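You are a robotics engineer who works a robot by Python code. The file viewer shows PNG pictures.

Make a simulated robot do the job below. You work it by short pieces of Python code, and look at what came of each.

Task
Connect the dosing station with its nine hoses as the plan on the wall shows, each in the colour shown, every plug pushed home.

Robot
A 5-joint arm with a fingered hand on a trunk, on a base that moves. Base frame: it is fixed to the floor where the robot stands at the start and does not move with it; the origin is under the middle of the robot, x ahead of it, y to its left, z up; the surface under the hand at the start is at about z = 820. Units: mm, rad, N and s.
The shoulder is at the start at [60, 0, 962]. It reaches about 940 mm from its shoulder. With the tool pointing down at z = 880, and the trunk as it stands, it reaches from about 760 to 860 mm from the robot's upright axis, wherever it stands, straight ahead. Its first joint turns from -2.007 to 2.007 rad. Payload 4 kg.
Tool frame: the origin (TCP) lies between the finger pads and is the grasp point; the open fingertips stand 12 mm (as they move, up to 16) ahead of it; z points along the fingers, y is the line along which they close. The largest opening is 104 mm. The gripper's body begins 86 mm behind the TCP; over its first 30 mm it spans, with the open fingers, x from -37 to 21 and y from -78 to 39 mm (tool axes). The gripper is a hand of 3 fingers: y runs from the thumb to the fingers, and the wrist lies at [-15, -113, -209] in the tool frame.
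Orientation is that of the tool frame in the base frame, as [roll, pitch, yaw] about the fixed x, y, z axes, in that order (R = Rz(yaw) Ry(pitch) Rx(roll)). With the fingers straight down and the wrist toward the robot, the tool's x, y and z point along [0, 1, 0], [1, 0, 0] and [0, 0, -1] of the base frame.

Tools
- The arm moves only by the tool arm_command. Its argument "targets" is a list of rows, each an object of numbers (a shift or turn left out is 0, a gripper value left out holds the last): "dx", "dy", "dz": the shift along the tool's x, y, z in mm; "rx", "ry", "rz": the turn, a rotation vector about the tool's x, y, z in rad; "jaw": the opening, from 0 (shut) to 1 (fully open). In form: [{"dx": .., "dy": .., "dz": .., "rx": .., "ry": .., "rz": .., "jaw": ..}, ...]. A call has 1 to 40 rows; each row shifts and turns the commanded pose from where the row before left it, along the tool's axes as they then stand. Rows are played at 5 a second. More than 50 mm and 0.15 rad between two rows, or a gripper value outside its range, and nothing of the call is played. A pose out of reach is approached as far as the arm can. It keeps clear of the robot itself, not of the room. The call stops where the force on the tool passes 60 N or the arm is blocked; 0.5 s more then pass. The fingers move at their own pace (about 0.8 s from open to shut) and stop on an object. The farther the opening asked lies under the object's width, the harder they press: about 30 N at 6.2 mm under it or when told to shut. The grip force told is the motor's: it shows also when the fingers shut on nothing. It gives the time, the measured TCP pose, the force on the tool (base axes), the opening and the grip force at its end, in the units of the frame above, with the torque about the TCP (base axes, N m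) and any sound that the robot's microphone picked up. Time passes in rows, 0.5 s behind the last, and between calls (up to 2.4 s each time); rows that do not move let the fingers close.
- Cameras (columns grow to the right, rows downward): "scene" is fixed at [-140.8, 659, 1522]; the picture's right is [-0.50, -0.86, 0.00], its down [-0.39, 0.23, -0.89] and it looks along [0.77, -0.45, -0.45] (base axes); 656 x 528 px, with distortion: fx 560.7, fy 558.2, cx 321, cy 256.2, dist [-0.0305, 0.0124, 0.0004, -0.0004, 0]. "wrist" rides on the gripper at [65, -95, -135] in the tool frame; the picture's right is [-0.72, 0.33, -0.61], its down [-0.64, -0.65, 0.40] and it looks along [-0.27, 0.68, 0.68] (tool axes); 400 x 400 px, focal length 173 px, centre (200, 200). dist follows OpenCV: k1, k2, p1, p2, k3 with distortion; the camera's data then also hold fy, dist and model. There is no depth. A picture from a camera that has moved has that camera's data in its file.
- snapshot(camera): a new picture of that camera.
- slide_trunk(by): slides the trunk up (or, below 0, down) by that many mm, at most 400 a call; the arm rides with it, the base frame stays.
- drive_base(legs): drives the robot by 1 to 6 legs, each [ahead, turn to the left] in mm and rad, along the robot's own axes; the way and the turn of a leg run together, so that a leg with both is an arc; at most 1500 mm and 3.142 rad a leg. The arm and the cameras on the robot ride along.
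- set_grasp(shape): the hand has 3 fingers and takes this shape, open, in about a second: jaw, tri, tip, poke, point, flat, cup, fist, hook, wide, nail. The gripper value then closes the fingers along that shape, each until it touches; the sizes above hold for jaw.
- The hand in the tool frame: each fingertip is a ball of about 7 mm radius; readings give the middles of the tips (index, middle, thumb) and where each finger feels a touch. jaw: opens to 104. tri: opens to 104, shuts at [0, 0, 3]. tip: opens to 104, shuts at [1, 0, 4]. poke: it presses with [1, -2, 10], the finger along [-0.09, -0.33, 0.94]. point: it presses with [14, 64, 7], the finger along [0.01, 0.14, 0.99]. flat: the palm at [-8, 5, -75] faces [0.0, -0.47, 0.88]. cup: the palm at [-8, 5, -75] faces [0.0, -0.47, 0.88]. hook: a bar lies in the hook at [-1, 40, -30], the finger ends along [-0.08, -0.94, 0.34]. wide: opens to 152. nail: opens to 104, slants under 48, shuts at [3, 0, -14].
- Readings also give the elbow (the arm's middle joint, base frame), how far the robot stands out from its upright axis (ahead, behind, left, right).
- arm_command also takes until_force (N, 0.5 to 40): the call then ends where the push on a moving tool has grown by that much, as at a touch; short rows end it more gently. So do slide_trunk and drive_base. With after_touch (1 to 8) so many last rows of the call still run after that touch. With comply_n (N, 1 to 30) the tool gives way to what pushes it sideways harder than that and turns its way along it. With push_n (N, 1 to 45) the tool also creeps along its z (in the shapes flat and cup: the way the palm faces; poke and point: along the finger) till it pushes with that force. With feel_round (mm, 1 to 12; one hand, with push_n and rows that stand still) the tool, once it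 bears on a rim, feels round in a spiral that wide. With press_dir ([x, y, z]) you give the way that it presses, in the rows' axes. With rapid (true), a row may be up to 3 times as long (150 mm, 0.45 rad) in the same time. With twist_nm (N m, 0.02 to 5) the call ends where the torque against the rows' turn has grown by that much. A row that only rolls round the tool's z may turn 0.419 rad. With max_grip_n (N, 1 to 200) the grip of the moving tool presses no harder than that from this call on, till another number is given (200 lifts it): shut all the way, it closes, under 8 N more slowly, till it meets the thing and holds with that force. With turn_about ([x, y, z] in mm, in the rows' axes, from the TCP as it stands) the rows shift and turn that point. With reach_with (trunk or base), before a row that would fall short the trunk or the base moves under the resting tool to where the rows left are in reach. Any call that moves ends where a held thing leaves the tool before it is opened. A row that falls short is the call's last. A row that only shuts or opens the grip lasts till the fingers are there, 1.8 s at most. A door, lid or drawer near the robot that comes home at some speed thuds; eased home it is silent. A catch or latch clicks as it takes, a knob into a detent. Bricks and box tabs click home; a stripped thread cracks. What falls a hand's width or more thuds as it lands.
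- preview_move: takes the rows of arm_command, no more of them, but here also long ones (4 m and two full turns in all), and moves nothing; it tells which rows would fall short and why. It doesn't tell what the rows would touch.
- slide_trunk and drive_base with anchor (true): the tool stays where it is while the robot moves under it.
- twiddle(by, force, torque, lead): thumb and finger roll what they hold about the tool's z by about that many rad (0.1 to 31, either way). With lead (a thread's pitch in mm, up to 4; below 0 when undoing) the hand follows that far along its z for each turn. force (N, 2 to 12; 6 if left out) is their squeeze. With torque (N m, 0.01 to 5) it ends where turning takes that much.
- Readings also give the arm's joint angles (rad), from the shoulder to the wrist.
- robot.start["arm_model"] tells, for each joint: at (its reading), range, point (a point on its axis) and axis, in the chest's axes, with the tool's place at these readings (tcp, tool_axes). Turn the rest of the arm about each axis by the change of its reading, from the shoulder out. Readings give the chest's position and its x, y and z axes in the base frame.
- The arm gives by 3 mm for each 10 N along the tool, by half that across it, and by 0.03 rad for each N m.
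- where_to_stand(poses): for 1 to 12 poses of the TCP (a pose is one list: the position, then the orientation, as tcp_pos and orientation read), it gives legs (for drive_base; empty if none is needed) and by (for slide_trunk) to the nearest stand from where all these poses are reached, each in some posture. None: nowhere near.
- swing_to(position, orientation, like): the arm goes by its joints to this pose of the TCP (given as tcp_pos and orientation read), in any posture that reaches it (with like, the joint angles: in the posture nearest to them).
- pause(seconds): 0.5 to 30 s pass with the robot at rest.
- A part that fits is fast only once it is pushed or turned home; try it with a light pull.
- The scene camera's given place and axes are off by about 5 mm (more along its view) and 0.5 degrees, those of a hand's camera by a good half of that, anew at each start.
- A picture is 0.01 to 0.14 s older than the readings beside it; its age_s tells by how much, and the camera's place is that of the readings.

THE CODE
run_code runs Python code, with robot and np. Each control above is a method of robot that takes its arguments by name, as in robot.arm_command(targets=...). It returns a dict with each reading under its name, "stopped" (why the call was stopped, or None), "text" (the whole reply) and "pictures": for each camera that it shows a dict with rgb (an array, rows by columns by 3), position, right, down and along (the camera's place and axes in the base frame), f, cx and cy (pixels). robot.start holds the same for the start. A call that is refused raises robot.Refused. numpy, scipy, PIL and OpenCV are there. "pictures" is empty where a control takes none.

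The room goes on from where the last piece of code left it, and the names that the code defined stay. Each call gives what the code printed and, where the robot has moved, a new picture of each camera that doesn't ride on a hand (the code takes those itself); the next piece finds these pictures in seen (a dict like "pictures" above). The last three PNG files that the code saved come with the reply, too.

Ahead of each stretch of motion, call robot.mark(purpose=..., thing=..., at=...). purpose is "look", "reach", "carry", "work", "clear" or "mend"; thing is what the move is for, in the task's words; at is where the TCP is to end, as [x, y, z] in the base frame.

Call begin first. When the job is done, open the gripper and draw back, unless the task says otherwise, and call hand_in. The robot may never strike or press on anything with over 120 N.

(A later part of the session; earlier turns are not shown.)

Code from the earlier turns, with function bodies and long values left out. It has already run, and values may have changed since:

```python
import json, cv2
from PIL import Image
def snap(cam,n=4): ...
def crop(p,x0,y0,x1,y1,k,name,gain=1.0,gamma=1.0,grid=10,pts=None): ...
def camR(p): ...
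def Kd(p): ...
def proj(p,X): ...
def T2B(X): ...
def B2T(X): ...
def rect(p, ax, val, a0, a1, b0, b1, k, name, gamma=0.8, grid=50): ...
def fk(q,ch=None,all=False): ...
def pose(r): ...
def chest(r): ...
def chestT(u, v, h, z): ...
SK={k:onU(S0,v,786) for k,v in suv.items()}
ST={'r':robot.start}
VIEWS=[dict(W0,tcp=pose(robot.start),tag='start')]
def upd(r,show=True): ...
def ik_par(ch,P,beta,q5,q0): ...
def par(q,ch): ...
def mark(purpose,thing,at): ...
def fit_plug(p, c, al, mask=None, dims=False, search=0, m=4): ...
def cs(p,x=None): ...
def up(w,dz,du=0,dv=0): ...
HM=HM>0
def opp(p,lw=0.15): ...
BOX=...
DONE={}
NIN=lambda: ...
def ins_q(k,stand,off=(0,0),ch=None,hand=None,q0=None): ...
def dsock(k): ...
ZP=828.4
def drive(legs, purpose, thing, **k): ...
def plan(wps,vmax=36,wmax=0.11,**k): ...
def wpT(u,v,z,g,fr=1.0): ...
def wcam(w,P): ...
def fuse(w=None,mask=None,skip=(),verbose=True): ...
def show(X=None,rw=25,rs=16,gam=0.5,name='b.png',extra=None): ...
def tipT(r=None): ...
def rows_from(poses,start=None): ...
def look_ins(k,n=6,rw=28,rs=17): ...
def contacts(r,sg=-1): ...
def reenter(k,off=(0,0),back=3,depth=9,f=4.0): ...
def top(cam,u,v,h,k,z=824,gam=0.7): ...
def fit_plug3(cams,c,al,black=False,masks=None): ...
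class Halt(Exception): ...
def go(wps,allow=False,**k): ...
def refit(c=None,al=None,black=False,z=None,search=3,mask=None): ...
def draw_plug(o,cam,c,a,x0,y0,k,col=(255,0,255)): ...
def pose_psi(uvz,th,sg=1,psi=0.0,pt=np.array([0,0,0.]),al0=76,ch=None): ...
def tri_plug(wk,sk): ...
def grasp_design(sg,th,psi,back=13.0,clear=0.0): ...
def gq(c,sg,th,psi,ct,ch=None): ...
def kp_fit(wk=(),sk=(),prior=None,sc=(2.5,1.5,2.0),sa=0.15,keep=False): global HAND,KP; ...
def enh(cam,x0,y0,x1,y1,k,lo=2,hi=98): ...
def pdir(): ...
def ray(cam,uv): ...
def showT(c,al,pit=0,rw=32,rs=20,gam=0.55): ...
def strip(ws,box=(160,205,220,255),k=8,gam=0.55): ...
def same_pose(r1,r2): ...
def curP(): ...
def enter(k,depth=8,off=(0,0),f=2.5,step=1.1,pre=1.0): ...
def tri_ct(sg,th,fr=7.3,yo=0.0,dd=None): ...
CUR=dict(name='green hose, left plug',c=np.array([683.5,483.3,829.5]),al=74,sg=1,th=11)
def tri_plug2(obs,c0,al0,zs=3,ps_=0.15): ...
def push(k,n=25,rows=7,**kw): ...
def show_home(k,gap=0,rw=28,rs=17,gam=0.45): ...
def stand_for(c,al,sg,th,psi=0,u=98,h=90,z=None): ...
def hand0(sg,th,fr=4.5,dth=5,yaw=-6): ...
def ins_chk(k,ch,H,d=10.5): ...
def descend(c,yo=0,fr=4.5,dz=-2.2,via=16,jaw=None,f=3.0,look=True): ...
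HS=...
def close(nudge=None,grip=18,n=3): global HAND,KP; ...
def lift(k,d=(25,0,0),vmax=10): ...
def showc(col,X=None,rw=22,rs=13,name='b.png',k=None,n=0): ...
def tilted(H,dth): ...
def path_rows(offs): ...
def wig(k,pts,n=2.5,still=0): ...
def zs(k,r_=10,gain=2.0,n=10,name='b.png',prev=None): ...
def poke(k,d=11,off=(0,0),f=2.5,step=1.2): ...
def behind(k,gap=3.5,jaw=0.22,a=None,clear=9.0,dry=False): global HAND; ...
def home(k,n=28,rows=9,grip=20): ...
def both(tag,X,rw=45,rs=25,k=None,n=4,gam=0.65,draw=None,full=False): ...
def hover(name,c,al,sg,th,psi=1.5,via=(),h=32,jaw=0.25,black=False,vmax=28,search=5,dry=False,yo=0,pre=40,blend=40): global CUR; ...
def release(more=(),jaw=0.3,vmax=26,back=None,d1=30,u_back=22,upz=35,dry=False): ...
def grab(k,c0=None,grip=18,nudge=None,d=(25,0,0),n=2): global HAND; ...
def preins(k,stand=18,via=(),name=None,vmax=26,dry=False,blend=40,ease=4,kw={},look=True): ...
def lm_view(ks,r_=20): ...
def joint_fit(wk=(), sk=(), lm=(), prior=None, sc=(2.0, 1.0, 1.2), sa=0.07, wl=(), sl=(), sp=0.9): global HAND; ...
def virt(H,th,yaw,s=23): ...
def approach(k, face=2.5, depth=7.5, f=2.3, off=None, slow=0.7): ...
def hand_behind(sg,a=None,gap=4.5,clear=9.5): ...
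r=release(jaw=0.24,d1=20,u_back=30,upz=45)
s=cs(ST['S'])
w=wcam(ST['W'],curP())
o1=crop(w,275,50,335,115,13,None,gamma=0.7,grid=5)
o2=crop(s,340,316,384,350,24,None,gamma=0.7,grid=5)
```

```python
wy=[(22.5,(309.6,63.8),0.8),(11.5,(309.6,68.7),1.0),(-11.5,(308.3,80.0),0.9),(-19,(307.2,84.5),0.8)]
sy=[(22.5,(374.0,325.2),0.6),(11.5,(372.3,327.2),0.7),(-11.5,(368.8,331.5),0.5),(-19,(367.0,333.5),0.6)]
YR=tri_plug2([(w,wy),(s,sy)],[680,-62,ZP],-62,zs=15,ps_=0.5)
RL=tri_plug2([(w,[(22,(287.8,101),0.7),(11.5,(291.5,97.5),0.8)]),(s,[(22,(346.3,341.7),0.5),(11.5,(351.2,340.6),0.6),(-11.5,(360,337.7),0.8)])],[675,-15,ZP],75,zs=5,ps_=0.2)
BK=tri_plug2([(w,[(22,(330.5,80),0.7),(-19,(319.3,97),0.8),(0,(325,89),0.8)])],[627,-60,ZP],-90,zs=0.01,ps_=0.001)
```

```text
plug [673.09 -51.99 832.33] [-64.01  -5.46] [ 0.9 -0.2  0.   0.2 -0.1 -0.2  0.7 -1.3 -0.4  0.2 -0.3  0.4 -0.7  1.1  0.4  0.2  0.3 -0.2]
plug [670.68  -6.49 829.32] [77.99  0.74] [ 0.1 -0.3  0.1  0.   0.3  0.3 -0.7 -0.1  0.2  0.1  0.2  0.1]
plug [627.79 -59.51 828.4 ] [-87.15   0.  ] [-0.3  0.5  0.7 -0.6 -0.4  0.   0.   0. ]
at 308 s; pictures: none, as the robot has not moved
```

```python
def clearance(ps,skip=(),done=None):
    best={}; done=DONE if done is None else done
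    for p,R in ps:
        X=B2T(p+HS[:,:3]@R.T)
        for k,(lo,hi) in BOX.items():
            d=np.linalg.norm(np.maximum(0,np.maximum(np.array(lo)-X,X-np.array(hi))),axis=1)-HS[:,3]; i=int(d.argmin())
            if k not in best or d[i]<best[k][0]: best[k]=(round(float(d[i]),1),i)
        for k in done:
            if k in skip: continue
            D=X-SK[k]; rr=np.linalg.norm(D[:,1:],axis=1)
            d=np.minimum(np.hypot(np.maximum(0,-24-D[:,0]),np.maximum(0,rr-8)),np.hypot(np.maximum(0,-60-D[:,0]),np.maximum(0,rr-3)))-HS[:,3]; i=int(d.argmin()); kk='plug '+k
            if kk not in best or d[i]<best[kk][0]: best[kk]=(round(float(d[i]),1),i)
    return {k:v for k,v in best.items() if v[0]<25}
for th in (2,4): print(th,stand_for([673,-52],-64,-1,th,1,u=99)[0])
p,R=pose(ST['r']); print(clearance([(p+T2B([0,-d,0]),R) for d in range(0,260,20)]))
def chk(k,sg,th,bv,done,yaw=0,z=1050,d=9):
    ch=chestT(99,bv,89.8,z); H=dict(c=np.array([-3.5 if sg<0 else -1.5,-0.7,4.5]),a=hand0(sg,th,dth=0,yaw=yaw)['a'])
    try: qs=[ins_q(k,st,ch=ch,hand=H) for st in (25,10,-d)]; print(k,sg,qs[-1].round(2),'roll',round(np.degrees(np.arcsin(-fk(qs[-1],ch)[1][2,1]))),clearance([fk(q,ch) for q in qs],done=done))
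    except AssertionError as e: print(k,sg,'unreach',e)
D0=list(DONE)
chk('4',-1,15,-270,D0,yaw=-4); chk('1',1,8,-20,D0+['4']); chk('2',1,8,100,D0+['4','1']); chk('2',-1,12,100,D0+['4','1']); chk('WC',-1,10,200,D0); chk('WC',1,8,200,D0)
D1=D0+['4','1','2']
chk('D',-1,15,-200,D1,yaw=-4); chk('C',-1,15,-150,D1+['D'],yaw=-4); chk('WATER',1,12,-50,D1+['D','C']); chk('WATER',-1,14,-50,D1+['D','C'])
chk('B',1,8,-150,D1+['D','C','WATER']); chk('B',-1,12,-150,D1+['D','C','WATER']); chk('A',1,8,-150,D1+['D','C','WATER']); chk('A',-1,12,-150,D1+['D','C','WATER','B'])
```

```text
2 -370.49204261917885
4 -337.86653020858705
{}
4 -1 [ 1.13  1.14  0.65  1.17 -1.34] roll 34 {'dos': (2.7, 1), 'plug 3': (1.2, 5)}
1 1 [1.5  0.76 1.12 1.16 1.73] roll 38 {'dos': (0.7, 4)}
2 1 [1.79 0.81 1.02 1.2  1.44] roll 36 {'dos': (1.1, 4)}
2 -1 [ 1.67  0.8   1.04  1.14 -1.8 ] roll 39 {'dos': (1.6, 1), 'plug 1': (-1.1, 5)}
WC -1 [ 1.19  1.11  0.66  1.22 -1.29] roll 34 {'can': (1.3, 1)}
WC 1 [1.28 0.92 1.03 1.07 1.95] roll 39 {'can': (0.9, 4), 'cap0': (21.2, 16), 'plug KITCHEN': (8.6, 4)}
D -1 [ 1.47  0.87  1.16  0.94 -1.68] roll 37 {'dos': (3.6, 1)}
C -1 [ 1.44  0.88  1.15  0.95 -1.65] roll 37 {'dos': (3.2, 1), 'plug 2': (13.9, 14)}
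WATER 1 [1.64 0.75 1.27 0.96 1.63] roll 37 {'dos': (2.2, 0)}
WATER -1 [ 1.52  0.8   1.16  0.98 -1.66] roll 37 {'dos': (1.9, 1), 'plug 2': (-0.7, 14)}
B 1 [1.67 0.76 1.11 1.16 1.56] roll 37 {'dos': (2.2, 4), 'disp': (5.2, 6)}
B -1 [ 1.55  0.79  1.06  1.13 -1.67] roll 37 {'dos': (2.6, 1)}
A 1 [1.56 0.75 1.13 1.15 1.67] roll 37 {'dos': (1.6, 4)}
A -1 [ 1.44  0.81  1.03  1.14 -1.57] roll 36 {'dos': (2.2, 1)}
at 308 s; pictures: none, as the robot has not moved
```

```python
ims=[]
for t_ in (297.4,292.2,284.9):
    w_=[v for v in VIEWS if v.get('read') and v['read']['t']==t_ and 'scene' in v][-1]; P=w_.get('P') or w_['tcp']; s_=cs(w_['scene']); c=proj(s_,P[0]+P[1]@np.array([0,15,-30]))[0].round(); r_=38; kk=300/r_
    o=crop(s_,c[0]-r_,c[1]-r_,c[0]+r_,c[1]+r_,kk,None,gamma=0.6,grid=10)[:599,:599]
    for h in HS[:15]:
        X=P[0]+P[1]@h[:3]; uv=proj(s_,X)[0]; rad=h[3]*s_['f']/np.linalg.norm(X-s_['position']); cv2.circle(o,tuple(((uv-c+r_)*kk).round().astype(int).tolist()),int(rad*kk),(255,0,255),1)
    ims.append(o)
Image.fromarray(np.hstack(ims)).save('b.png')
```

```text
at 308 s; pictures: b.png
```

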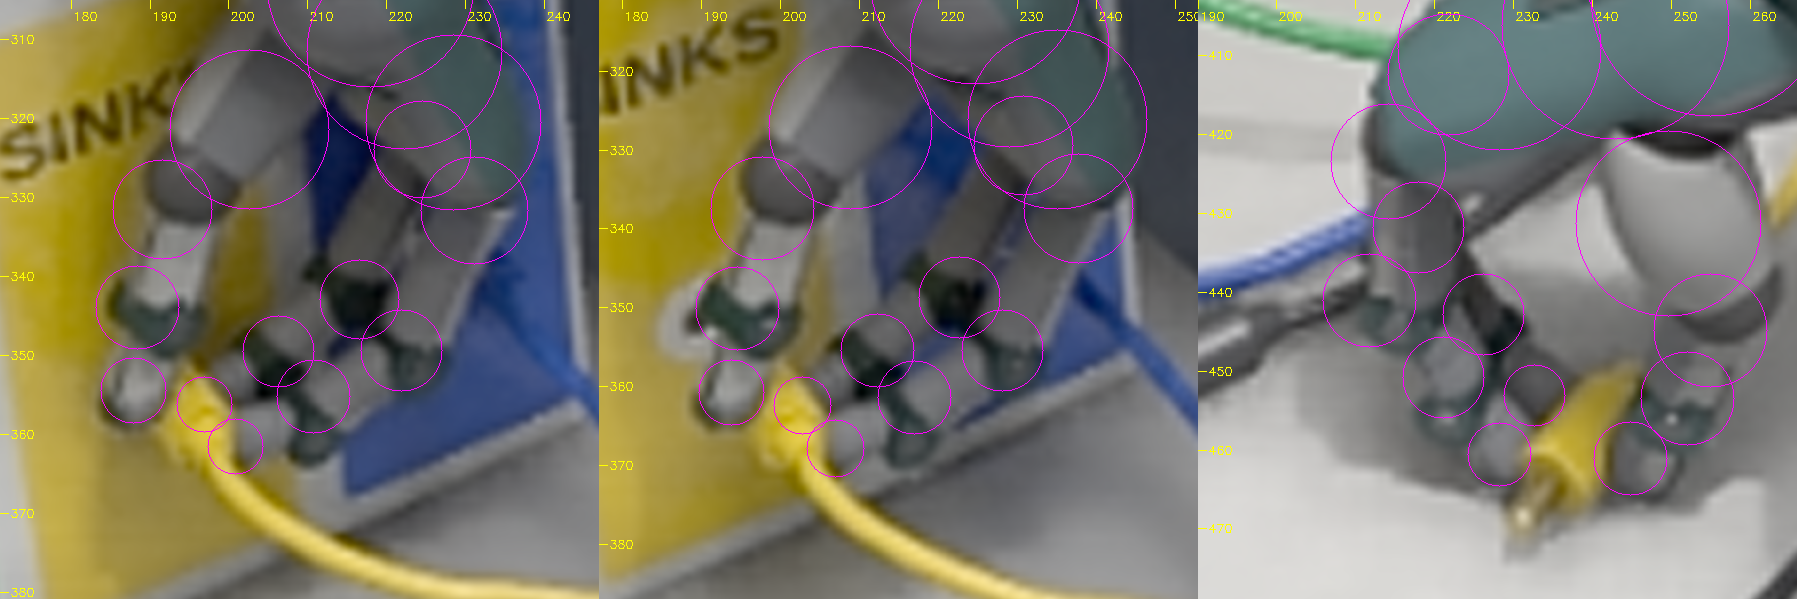

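```python
drive([[-260,0]],'reach','yellow hose, free plug')
ZP0=ZP
hover('yellow hose, free plug',[673,-52],-64,-1,4,psi=1,jaw=0.22,h=32,via=[lambda g:wpT(685,0,950,g,0.55)],dry=True);
o=hover('yellow hose, free plug',[673,-52],-64,-1,4,psi=1,jaw=0.22,h=32,via=[lambda g:wpT(685,0,950,g,0.55)])
```

```text
t 309.5 stop None tcpT [709.05  45.16 959.2 ] F_T [ 0.45 -0.37 -0.1 ] Tq [-0.01 -0.05  0.02] w 26.3 gf 0.0 tips [[5.7, 20.3, 3.9], [-9.4, 19.9, 4.5], [-0.2, -21.4, 2.7]] q [1.12 0.83 1.02 1.17 2.09] base [  95.12 -326.8 ] 89.5 cz 1050.0 {}
planned [  98.99 -329.14   90.02 1049.  ] got [  98.49 -327.93   89.73 1050.  ]
q [ 1.22  0.68  1.77  0.02 -0.11] hand yaw -64.9
25 {'dos': (22.9, 6)} {}
q [ 1.22  0.68  1.77  0.02 -0.11] hand yaw -64.9
25 {'dos': (22.9, 6)} {}
25 rows max 16.4 0.105 every row is in reach
t 314.9 stop None tcpT [672.79 -47.89 863.7 ] F_T [-0.49  0.78 -0.1 ] Tq [-0.03 -0.02 -0.01] w 22.6 gf 0.0 tips [[6.3, 18.7, 3.9], [-10.7, 18.9, 3.7], [-0.7, -19.4, 2.6]] q [ 1.22  0.62  1.77  0.09 -0.11] base [  95.14 -326.7 ] 89.6 cz 1050.0 {"joints allow a turn about the tool's z of": [0.0, 0.0]}
  err [ 1.91  0.27 -0.76] [ 2.6  1.1 -0.7]
fuse ['1', '2', '4', 'WATER'] shift [0.17 0.11 0.66] res [ 0.1  0.  -0.  -0.1  0.  -0.  -0.   0. ] vs reading [-0.68  0.55  1.57]
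[674.79 -52.84 828.4 ] -70.7 7.1
[677.02 -54.67 828.4 ] -68.8 10.3
at 315 s; pictures: scene, a.png, b.png
```

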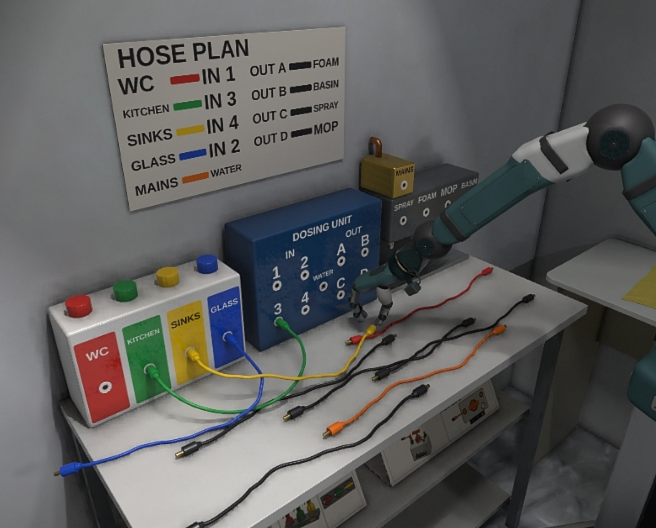

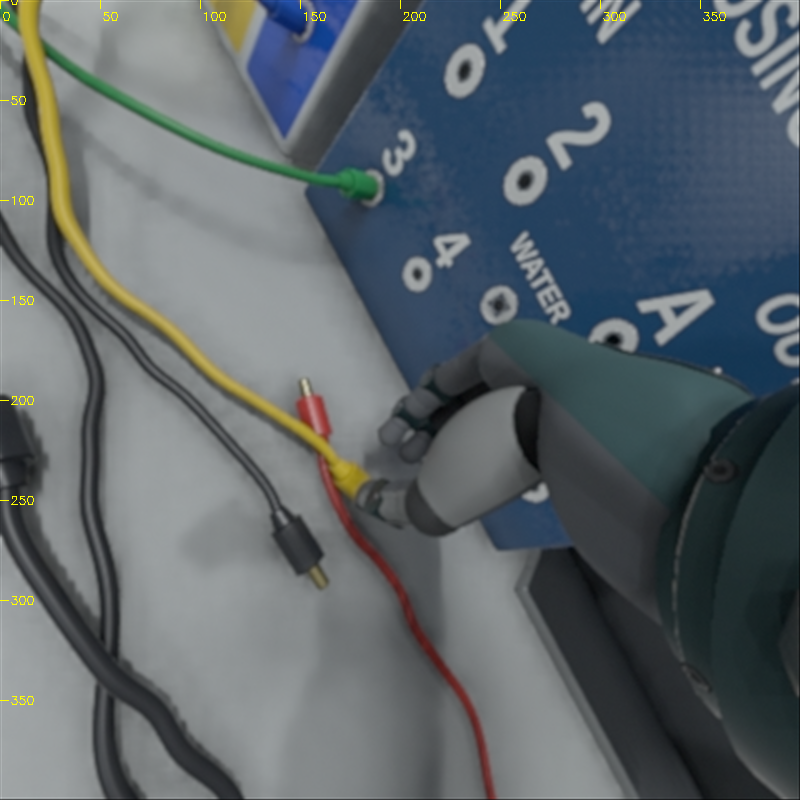

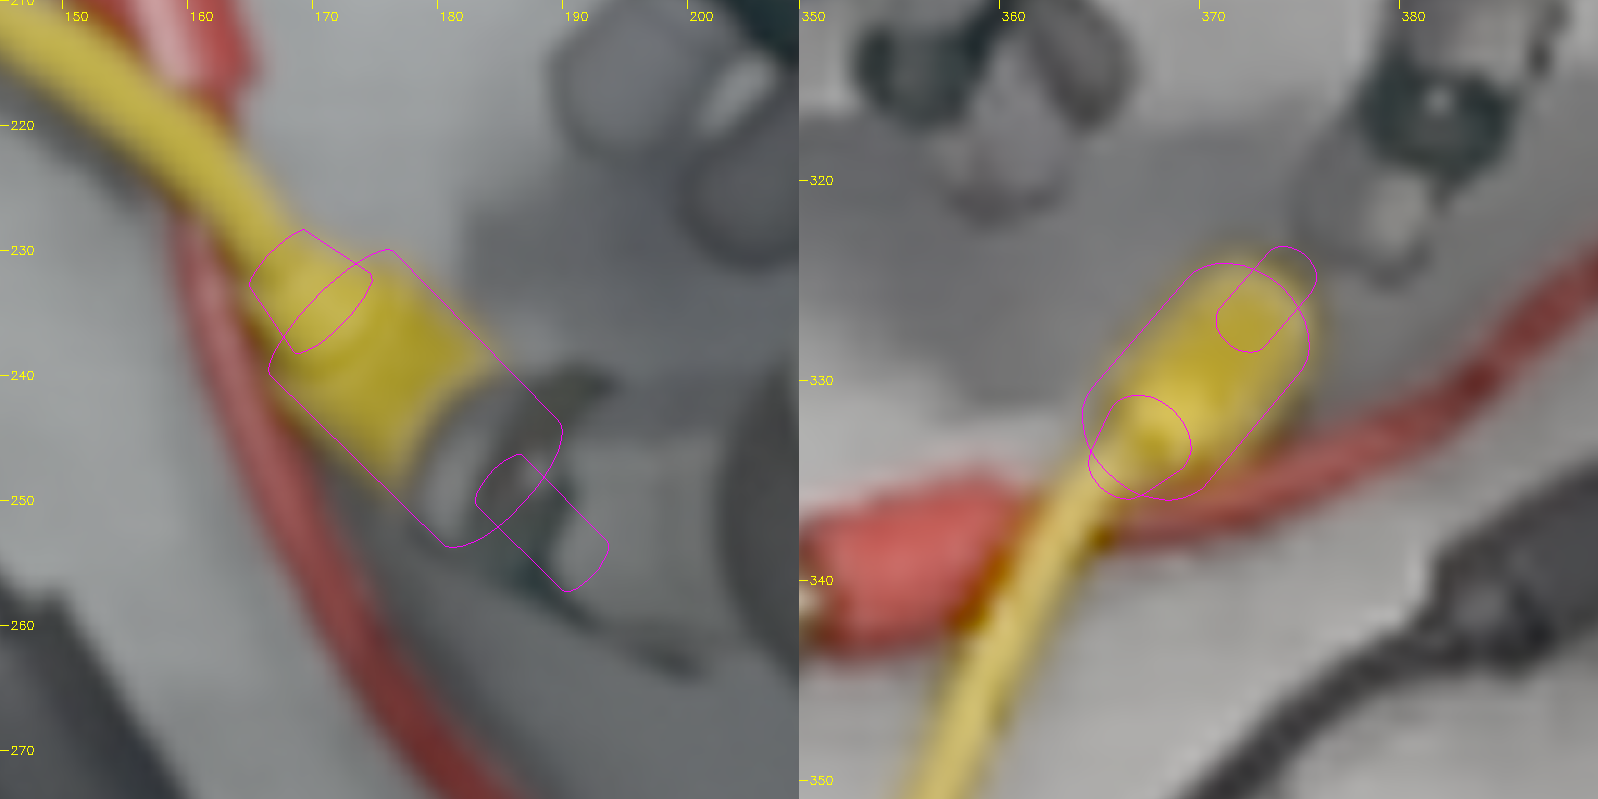

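```python
w2=wcam(ST['W'],curP())
wy2=[(-11.5,(171.4,235.0),0.6),(-19,(166.5,229.8),0.7),(0,(178.3,242.2),0.9)]
sy=[(22.5,(374.0,325.2),0.6),(11.5,(372.3,327.2),0.6),(-11.5,(368.6,331.7),0.5),(-19,(366.8,333.7),0.6)]
YR=tri_plug2([(w,[(a,b,c*1.5) for a,b,c in wy]),(s,sy),(w2,wy2)],[673,-52,832],-64,zs=15,ps_=0.5); showT(*YR)
from functools import partial
def px2T(cam,uv,z):
    K,d=Kd(cam); n=cv2.undistortPoints(np.array(uv,float).reshape(-1,1,2),K,d).reshape(-1,2); v=np.c_[n,np.ones(len(n))]@camR(cam).T; o=np.array(cam['position'])
    return B2T(o+v*((z-o[2])/v[:,2])[:,None])
print(px2T(w2,[(161,230),(164,242),(168.5,252),(174,262),(181,272)],823))
```

```text
plug [672.07 -51.19 832.82] [-65.13  -4.13] [ 1.2  0.2  0.4  0.4  0.   0.3  0.4 -0.3  0.   0.2 -0.1  0.5 -0.4  1.2  0.5  0.3  0.4 -0.4  0.9  1.2  0.  -1.5  0.3 -0.1]
[[664.94 -30.34 823.  ]
 [660.84 -44.11 823.  ]
 [659.81 -56.63 823.  ]
 [659.95 -69.79 823.  ]
 [661.83 -84.16 823.  ]]
at 315 s; pictures: b.png
```

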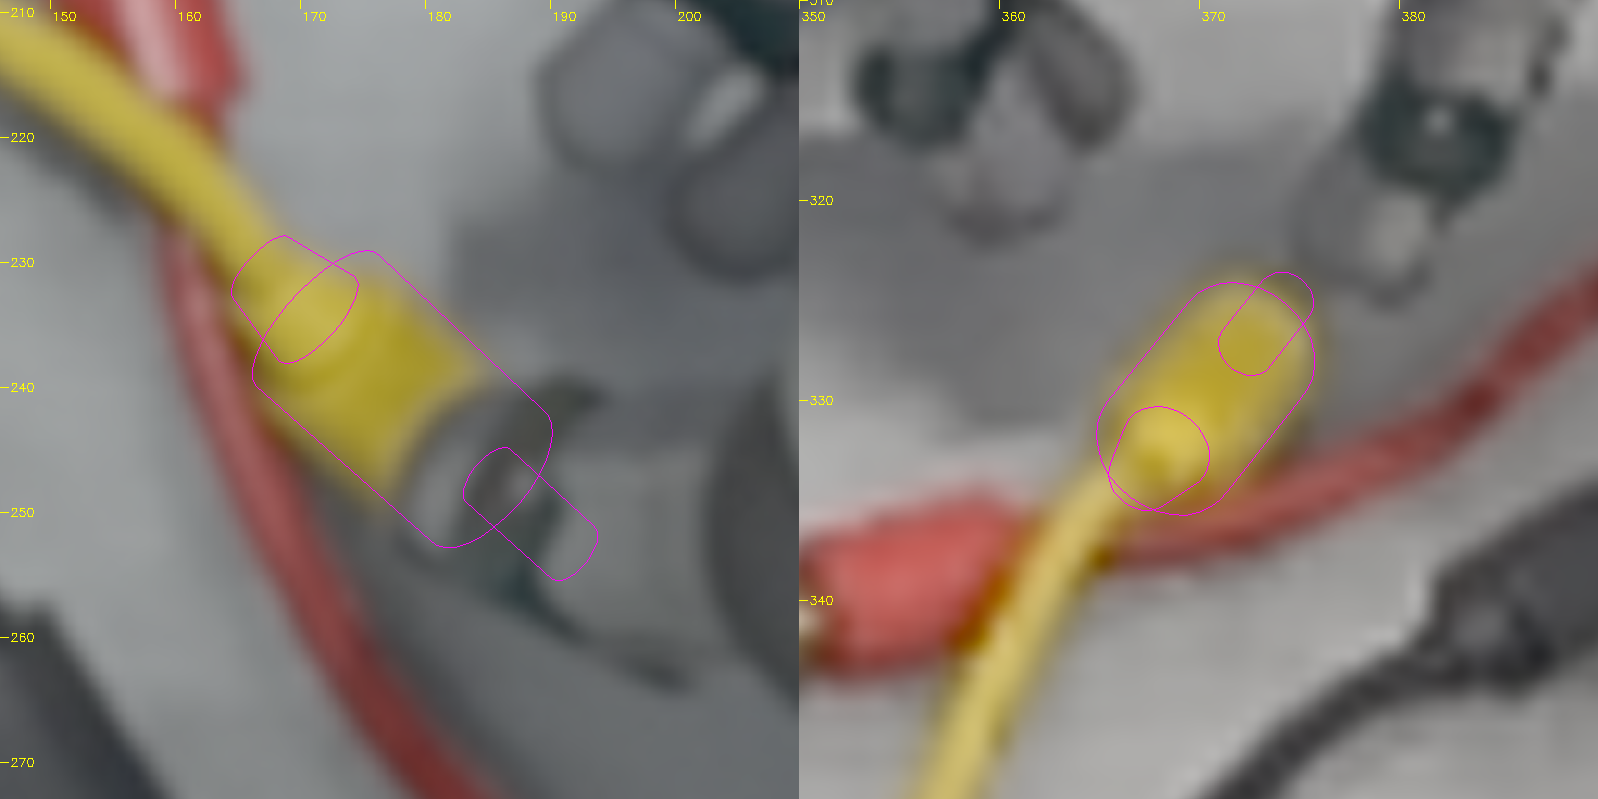

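```python
def descend3(c,ct,th=None,psi=None,via=14,jaw=None,f=2.5):
    sg=CUR['sg']; th=CUR['th'] if th is None else th; psi=CUR['psi'] if psi is None else psi; CUR.update(c=np.array(c,float),th=th,psi=psi,ct=np.array(ct,float))
    ch=chest(ST['r']); q,e,al=gq(CUR['c'],sg,th,psi,np.array(ct,float),ch); assert e<0.05; g=par(q,ch); mark('reach',CUR['name'],g[:3])
    qs,ps=plan([up(g,via),up(g,3)],vmax=8,wmax=0.05,blend=5,ease=1.5)
    for z in (1.2,0): ps.append(fk(ik_par(ch,up(g,z)[:3],g[3],g[4],qs[-1])[0],ch))
    rows=rows_from(ps)
    if jaw: rows[0]['jaw']=jaw
    r=upd(robot.arm_command(targets=rows,until_force=f)); both('down',T2B(CUR['c']),n=6); p,R=fuse(mask=HM); print('plug in tool',R.T@(T2B(CUR['c'])-p),'want',ct); return r
r=descend3([672.2,-51.7,832.6],[-3.2,0.2,4.6],th=4.5,psi=1,jaw=0.23); showT(CUR['c'],-66,-4)
```

```text
t 316.8 stop None tcpT [670.3  -48.31 836.8 ] F_T [-0.27  0.24  0.5 ] Tq [0.   0.01 0.01] w 23.5 gf 0.1 tips [[6.3, 18.7, 3.9], [-10.7, 18.9, 3.7], [0.8, -20.2, 3.1]] q [ 1.22  0.67  1.78  0.02 -0.12] base [  95.14 -326.7 ] 89.6 cz 1050.0 {"joints allow a turn about the tool's z of": [0.0, 0.0]}
fuse ['2', '4', 'WATER', 'A'] shift [ 0.3  -0.2   0.25] res [ 0.1 -0.   0.1 -0.   0.   0.  -0.1  0. ] vs reading [ 0.36 -0.59 -0.12]
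plug in tool [-2.87  0.1   4.31] want [-3.2, 0.2, 4.6]
at 317 s; pictures: scene, b.png
```

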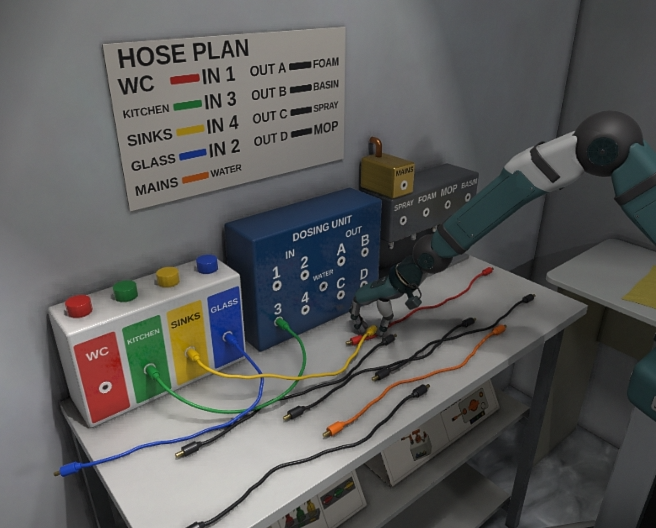

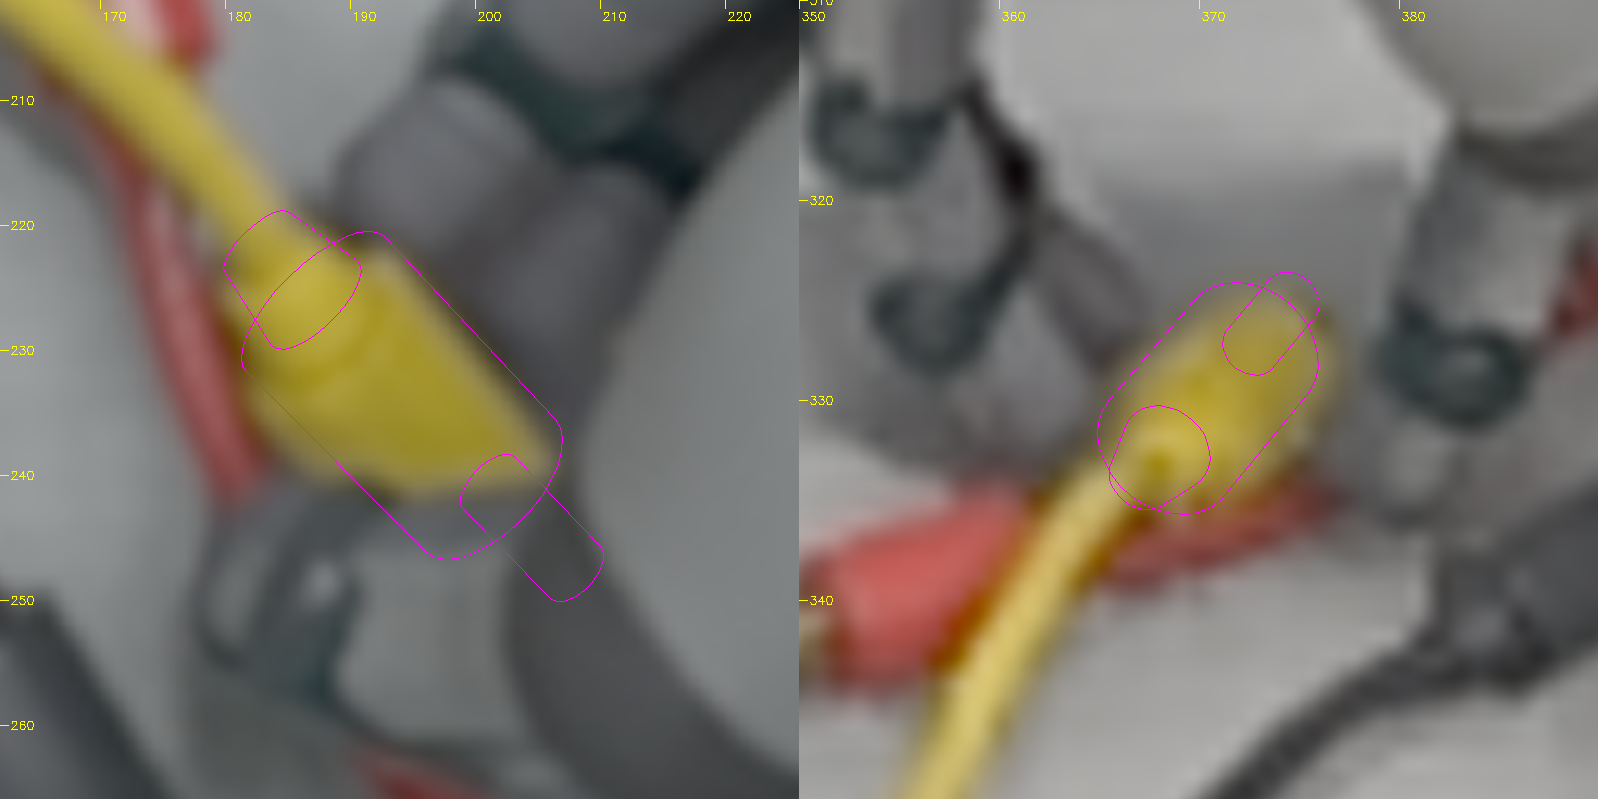

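```python
r=close(nudge=[0,0,-1.4],grip=22,n=2); HAND=dict(c=np.array([-3.3,-0.5,4.6]),a=hand0(-1,8.5,dth=0,yaw=-2)['a']); CUR['k']='4'
both('closed',T2B(CUR['c']),n=6); fuse(); show()
```

```text
t 319.1 stop None tcpT [669.71 -48.22 835.1 ] F_T [0.49 0.53 0.9 ] Tq [-0.04  0.03  0.  ] w 6.1 gf 15.5 tips [[8.4, 8.5, 4.1], [-11.2, 10.1, 3.7], [-2.6, -15.4, 2.8]] q [ 1.22  0.67  1.78  0.02 -0.12] base [  95.14 -326.7 ] 89.6 cz 1050.0 {'mean force': [-0.36, 0.15, 0.99], 'touch': [[6.4, 4.6, 4.1], [-10.5, 5.5, 5.3], [-2.4, -9.9, 3.8]], "joints allow a turn about the tool's z of": [0.0, 0.0]}
tips T [673.96 -37.23 830.55 683.82 -54.14 832.47 657.09 -57.4  832.19]
fuse ['2', '4', 'WATER', 'A'] shift [ 0.4  -0.33 -0.05] res [ 0.1  0.   0.1  0.1  0.   0.  -0.1 -0.1] vs reading [ 1.04 -0.4   0.21]
at 319 s; pictures: scene, b.png
```

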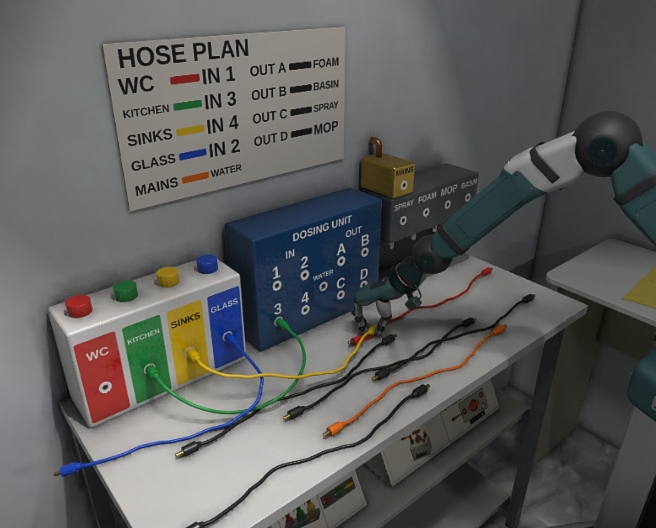

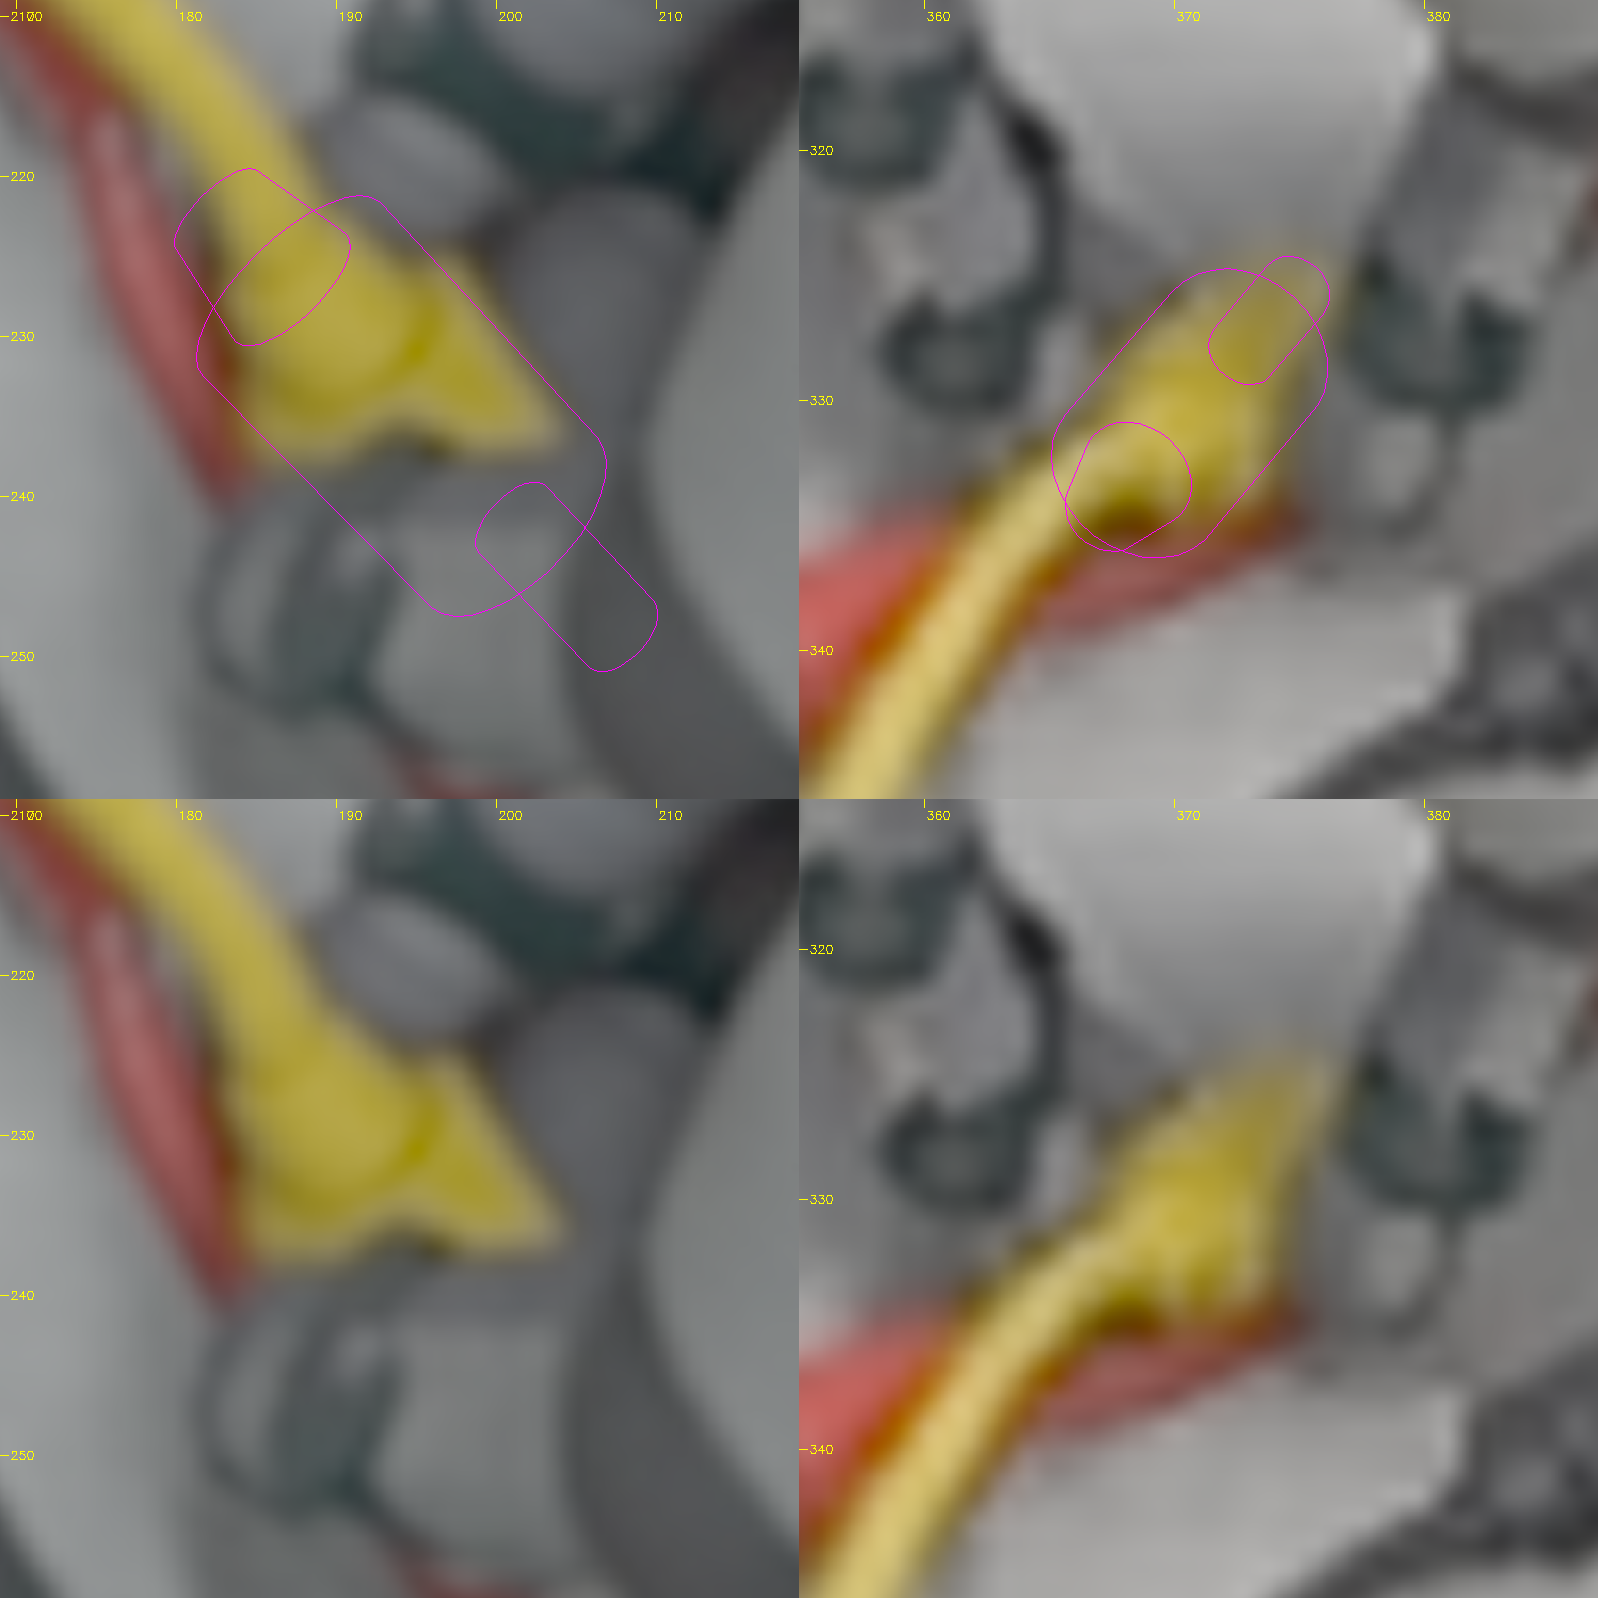

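```python
import inspect
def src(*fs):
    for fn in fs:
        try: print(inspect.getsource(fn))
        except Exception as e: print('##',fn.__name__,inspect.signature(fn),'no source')
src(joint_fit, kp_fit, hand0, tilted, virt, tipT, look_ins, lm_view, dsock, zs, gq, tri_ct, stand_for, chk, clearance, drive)
```

```text
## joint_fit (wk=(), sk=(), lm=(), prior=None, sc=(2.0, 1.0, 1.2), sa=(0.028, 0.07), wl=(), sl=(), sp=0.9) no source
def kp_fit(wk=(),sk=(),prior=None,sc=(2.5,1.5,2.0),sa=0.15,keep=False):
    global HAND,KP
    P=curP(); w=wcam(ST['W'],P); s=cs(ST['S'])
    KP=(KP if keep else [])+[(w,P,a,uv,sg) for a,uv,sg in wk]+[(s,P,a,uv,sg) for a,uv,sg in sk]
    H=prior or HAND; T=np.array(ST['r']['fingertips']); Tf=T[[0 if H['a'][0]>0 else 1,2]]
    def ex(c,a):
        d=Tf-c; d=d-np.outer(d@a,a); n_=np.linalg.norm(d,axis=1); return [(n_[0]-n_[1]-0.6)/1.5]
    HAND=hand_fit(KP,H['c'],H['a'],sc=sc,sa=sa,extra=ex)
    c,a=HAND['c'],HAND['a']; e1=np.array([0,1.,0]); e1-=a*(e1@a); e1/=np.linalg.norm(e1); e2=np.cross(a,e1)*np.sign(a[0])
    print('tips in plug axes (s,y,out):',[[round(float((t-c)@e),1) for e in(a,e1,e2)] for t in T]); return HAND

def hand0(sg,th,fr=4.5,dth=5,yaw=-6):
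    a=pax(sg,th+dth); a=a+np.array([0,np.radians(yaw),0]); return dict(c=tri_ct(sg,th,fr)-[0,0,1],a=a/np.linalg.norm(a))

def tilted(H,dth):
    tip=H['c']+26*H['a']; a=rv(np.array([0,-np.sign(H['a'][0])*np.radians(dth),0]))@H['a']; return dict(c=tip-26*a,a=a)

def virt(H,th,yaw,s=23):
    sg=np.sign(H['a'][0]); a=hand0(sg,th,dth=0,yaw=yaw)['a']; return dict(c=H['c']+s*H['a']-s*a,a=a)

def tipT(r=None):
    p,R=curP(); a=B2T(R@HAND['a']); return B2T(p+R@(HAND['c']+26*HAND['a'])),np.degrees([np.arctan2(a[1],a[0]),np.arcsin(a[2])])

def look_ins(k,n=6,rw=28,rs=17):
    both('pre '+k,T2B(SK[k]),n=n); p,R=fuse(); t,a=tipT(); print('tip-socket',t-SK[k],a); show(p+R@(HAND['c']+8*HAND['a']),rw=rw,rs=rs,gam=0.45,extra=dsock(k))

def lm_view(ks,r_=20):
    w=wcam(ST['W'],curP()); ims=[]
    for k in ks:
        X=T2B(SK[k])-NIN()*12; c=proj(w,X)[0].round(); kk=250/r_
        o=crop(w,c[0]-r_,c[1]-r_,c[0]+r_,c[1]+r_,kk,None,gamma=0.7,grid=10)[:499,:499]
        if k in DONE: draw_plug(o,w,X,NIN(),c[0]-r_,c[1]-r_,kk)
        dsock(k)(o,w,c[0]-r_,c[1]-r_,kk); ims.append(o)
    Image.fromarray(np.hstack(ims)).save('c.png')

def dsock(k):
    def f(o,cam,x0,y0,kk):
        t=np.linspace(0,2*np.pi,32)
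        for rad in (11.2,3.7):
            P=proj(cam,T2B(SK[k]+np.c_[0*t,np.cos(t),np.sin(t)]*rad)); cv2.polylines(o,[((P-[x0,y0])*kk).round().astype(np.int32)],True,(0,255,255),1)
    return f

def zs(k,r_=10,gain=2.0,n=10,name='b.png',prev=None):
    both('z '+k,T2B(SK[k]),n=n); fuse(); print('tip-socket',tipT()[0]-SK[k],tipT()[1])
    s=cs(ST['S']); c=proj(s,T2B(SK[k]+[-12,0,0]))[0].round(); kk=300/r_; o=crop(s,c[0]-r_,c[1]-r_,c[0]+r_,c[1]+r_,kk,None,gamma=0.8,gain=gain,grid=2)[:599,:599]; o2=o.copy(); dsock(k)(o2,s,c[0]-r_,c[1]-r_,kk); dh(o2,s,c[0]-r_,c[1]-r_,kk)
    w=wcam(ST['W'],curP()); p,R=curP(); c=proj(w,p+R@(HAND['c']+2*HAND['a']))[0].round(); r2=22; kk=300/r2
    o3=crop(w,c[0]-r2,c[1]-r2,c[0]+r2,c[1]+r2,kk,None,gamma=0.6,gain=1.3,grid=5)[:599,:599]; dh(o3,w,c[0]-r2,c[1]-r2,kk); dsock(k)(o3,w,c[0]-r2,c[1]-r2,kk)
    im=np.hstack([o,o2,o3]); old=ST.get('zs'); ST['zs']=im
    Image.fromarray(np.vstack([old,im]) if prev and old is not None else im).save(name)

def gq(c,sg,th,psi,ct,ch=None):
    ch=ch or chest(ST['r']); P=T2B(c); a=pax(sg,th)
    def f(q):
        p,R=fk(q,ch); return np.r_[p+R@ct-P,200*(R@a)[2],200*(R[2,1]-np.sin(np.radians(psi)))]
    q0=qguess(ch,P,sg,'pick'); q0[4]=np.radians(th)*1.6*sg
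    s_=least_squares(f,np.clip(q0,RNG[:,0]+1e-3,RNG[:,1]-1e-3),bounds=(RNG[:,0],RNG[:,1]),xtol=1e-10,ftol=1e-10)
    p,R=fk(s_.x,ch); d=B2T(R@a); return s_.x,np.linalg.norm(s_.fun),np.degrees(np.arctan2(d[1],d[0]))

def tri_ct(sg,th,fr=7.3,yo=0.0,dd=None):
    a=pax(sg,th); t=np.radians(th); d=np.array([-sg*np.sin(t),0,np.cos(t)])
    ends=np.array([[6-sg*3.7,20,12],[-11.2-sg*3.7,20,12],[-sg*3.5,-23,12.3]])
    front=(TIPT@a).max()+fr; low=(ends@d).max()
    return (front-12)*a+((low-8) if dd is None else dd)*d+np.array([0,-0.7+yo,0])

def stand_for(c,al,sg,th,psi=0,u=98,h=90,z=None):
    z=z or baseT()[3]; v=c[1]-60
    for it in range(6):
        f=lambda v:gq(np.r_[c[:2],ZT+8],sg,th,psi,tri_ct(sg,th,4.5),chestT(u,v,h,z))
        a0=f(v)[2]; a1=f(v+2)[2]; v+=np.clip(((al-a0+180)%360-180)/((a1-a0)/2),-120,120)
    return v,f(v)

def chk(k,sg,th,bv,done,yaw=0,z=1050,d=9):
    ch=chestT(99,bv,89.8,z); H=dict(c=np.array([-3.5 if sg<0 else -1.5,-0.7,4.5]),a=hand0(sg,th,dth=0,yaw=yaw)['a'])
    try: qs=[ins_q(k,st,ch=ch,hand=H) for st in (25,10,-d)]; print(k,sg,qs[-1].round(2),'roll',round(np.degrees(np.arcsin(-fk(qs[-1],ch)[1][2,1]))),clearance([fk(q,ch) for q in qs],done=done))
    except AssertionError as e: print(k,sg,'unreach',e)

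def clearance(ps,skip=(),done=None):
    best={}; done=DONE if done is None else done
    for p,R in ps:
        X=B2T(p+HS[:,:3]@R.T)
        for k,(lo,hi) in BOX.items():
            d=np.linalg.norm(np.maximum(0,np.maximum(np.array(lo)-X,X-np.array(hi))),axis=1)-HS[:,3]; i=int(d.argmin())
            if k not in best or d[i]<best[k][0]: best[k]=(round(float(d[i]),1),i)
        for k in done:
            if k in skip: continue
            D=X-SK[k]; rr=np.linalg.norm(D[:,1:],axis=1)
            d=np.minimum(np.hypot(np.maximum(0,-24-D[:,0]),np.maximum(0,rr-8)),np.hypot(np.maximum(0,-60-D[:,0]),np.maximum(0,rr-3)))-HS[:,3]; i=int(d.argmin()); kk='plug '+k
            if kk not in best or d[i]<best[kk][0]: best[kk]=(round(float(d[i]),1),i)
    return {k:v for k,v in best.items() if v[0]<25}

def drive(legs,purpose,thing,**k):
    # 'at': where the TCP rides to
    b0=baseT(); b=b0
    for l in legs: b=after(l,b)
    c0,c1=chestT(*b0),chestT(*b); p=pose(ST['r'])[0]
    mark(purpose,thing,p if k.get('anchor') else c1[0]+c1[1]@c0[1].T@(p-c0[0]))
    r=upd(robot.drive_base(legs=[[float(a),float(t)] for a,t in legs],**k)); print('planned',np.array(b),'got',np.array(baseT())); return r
at 319 s; pictures: none, as the robot has not moved
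```

```python
both('closed2',T2B(CUR['c']),n=6,full=True); fuse(); showc('y'); s=snap('scene',4); crop(s,0,0,656,528,2.0,'c.png',gamma=0.75,grid=50); print(ST['r']['text'])
```

```text
fuse ['2', '4', 'WATER', 'A'] shift [ 0.4  -0.33 -0.05] res [ 0.1  0.   0.1  0.1  0.   0.  -0.1 -0.1] vs reading [ 1.04 -0.4   0.21]
t: 319.1
tcp_pos: [669.2, 54.8, 835.1]
orientation: [3.121, 0.076, 2.171]
force: [0.4, 0.6, 0.9]
mean force: [-0.36, 0.15, 0.99]
wrist_torque: [-0.04, 0.02, 0.0]
width: 6.1
gripper_force: 15.5
shape: jaw
fingertips: [[8.4, 8.5, 4.1], [-11.2, 10.1, 3.7], [-2.6, -15.4, 2.8]]
touch: [[6.4, 4.6, 4.1], [-10.5, 5.5, 5.3], [-2.4, -9.9, 3.8]]
joint angles: [1.218, 0.67, 0.0, 1.782, 0.0, 0.019, -0.122]
elbow: [347.4, -133.7, 1294.5]
joints allow a turn about the tool's z of: [0.0, 0.0]
trunk travel left (down, up): [-563.0, 427.0]
robot x, y, heading: [144.0, -308.3, 1.717]
stands out: [324.0, 286.0, 326.0, 622.0]
chest position: [147.5, -309.3, 1050.0]
chest axes: [[-0.1496, 0.9888, 0.0], [-0.9888, -0.1496, 0.0], [0.0, 0.0, 1.0]]
at 319 s; pictures: a.png, b.png, c.png
```

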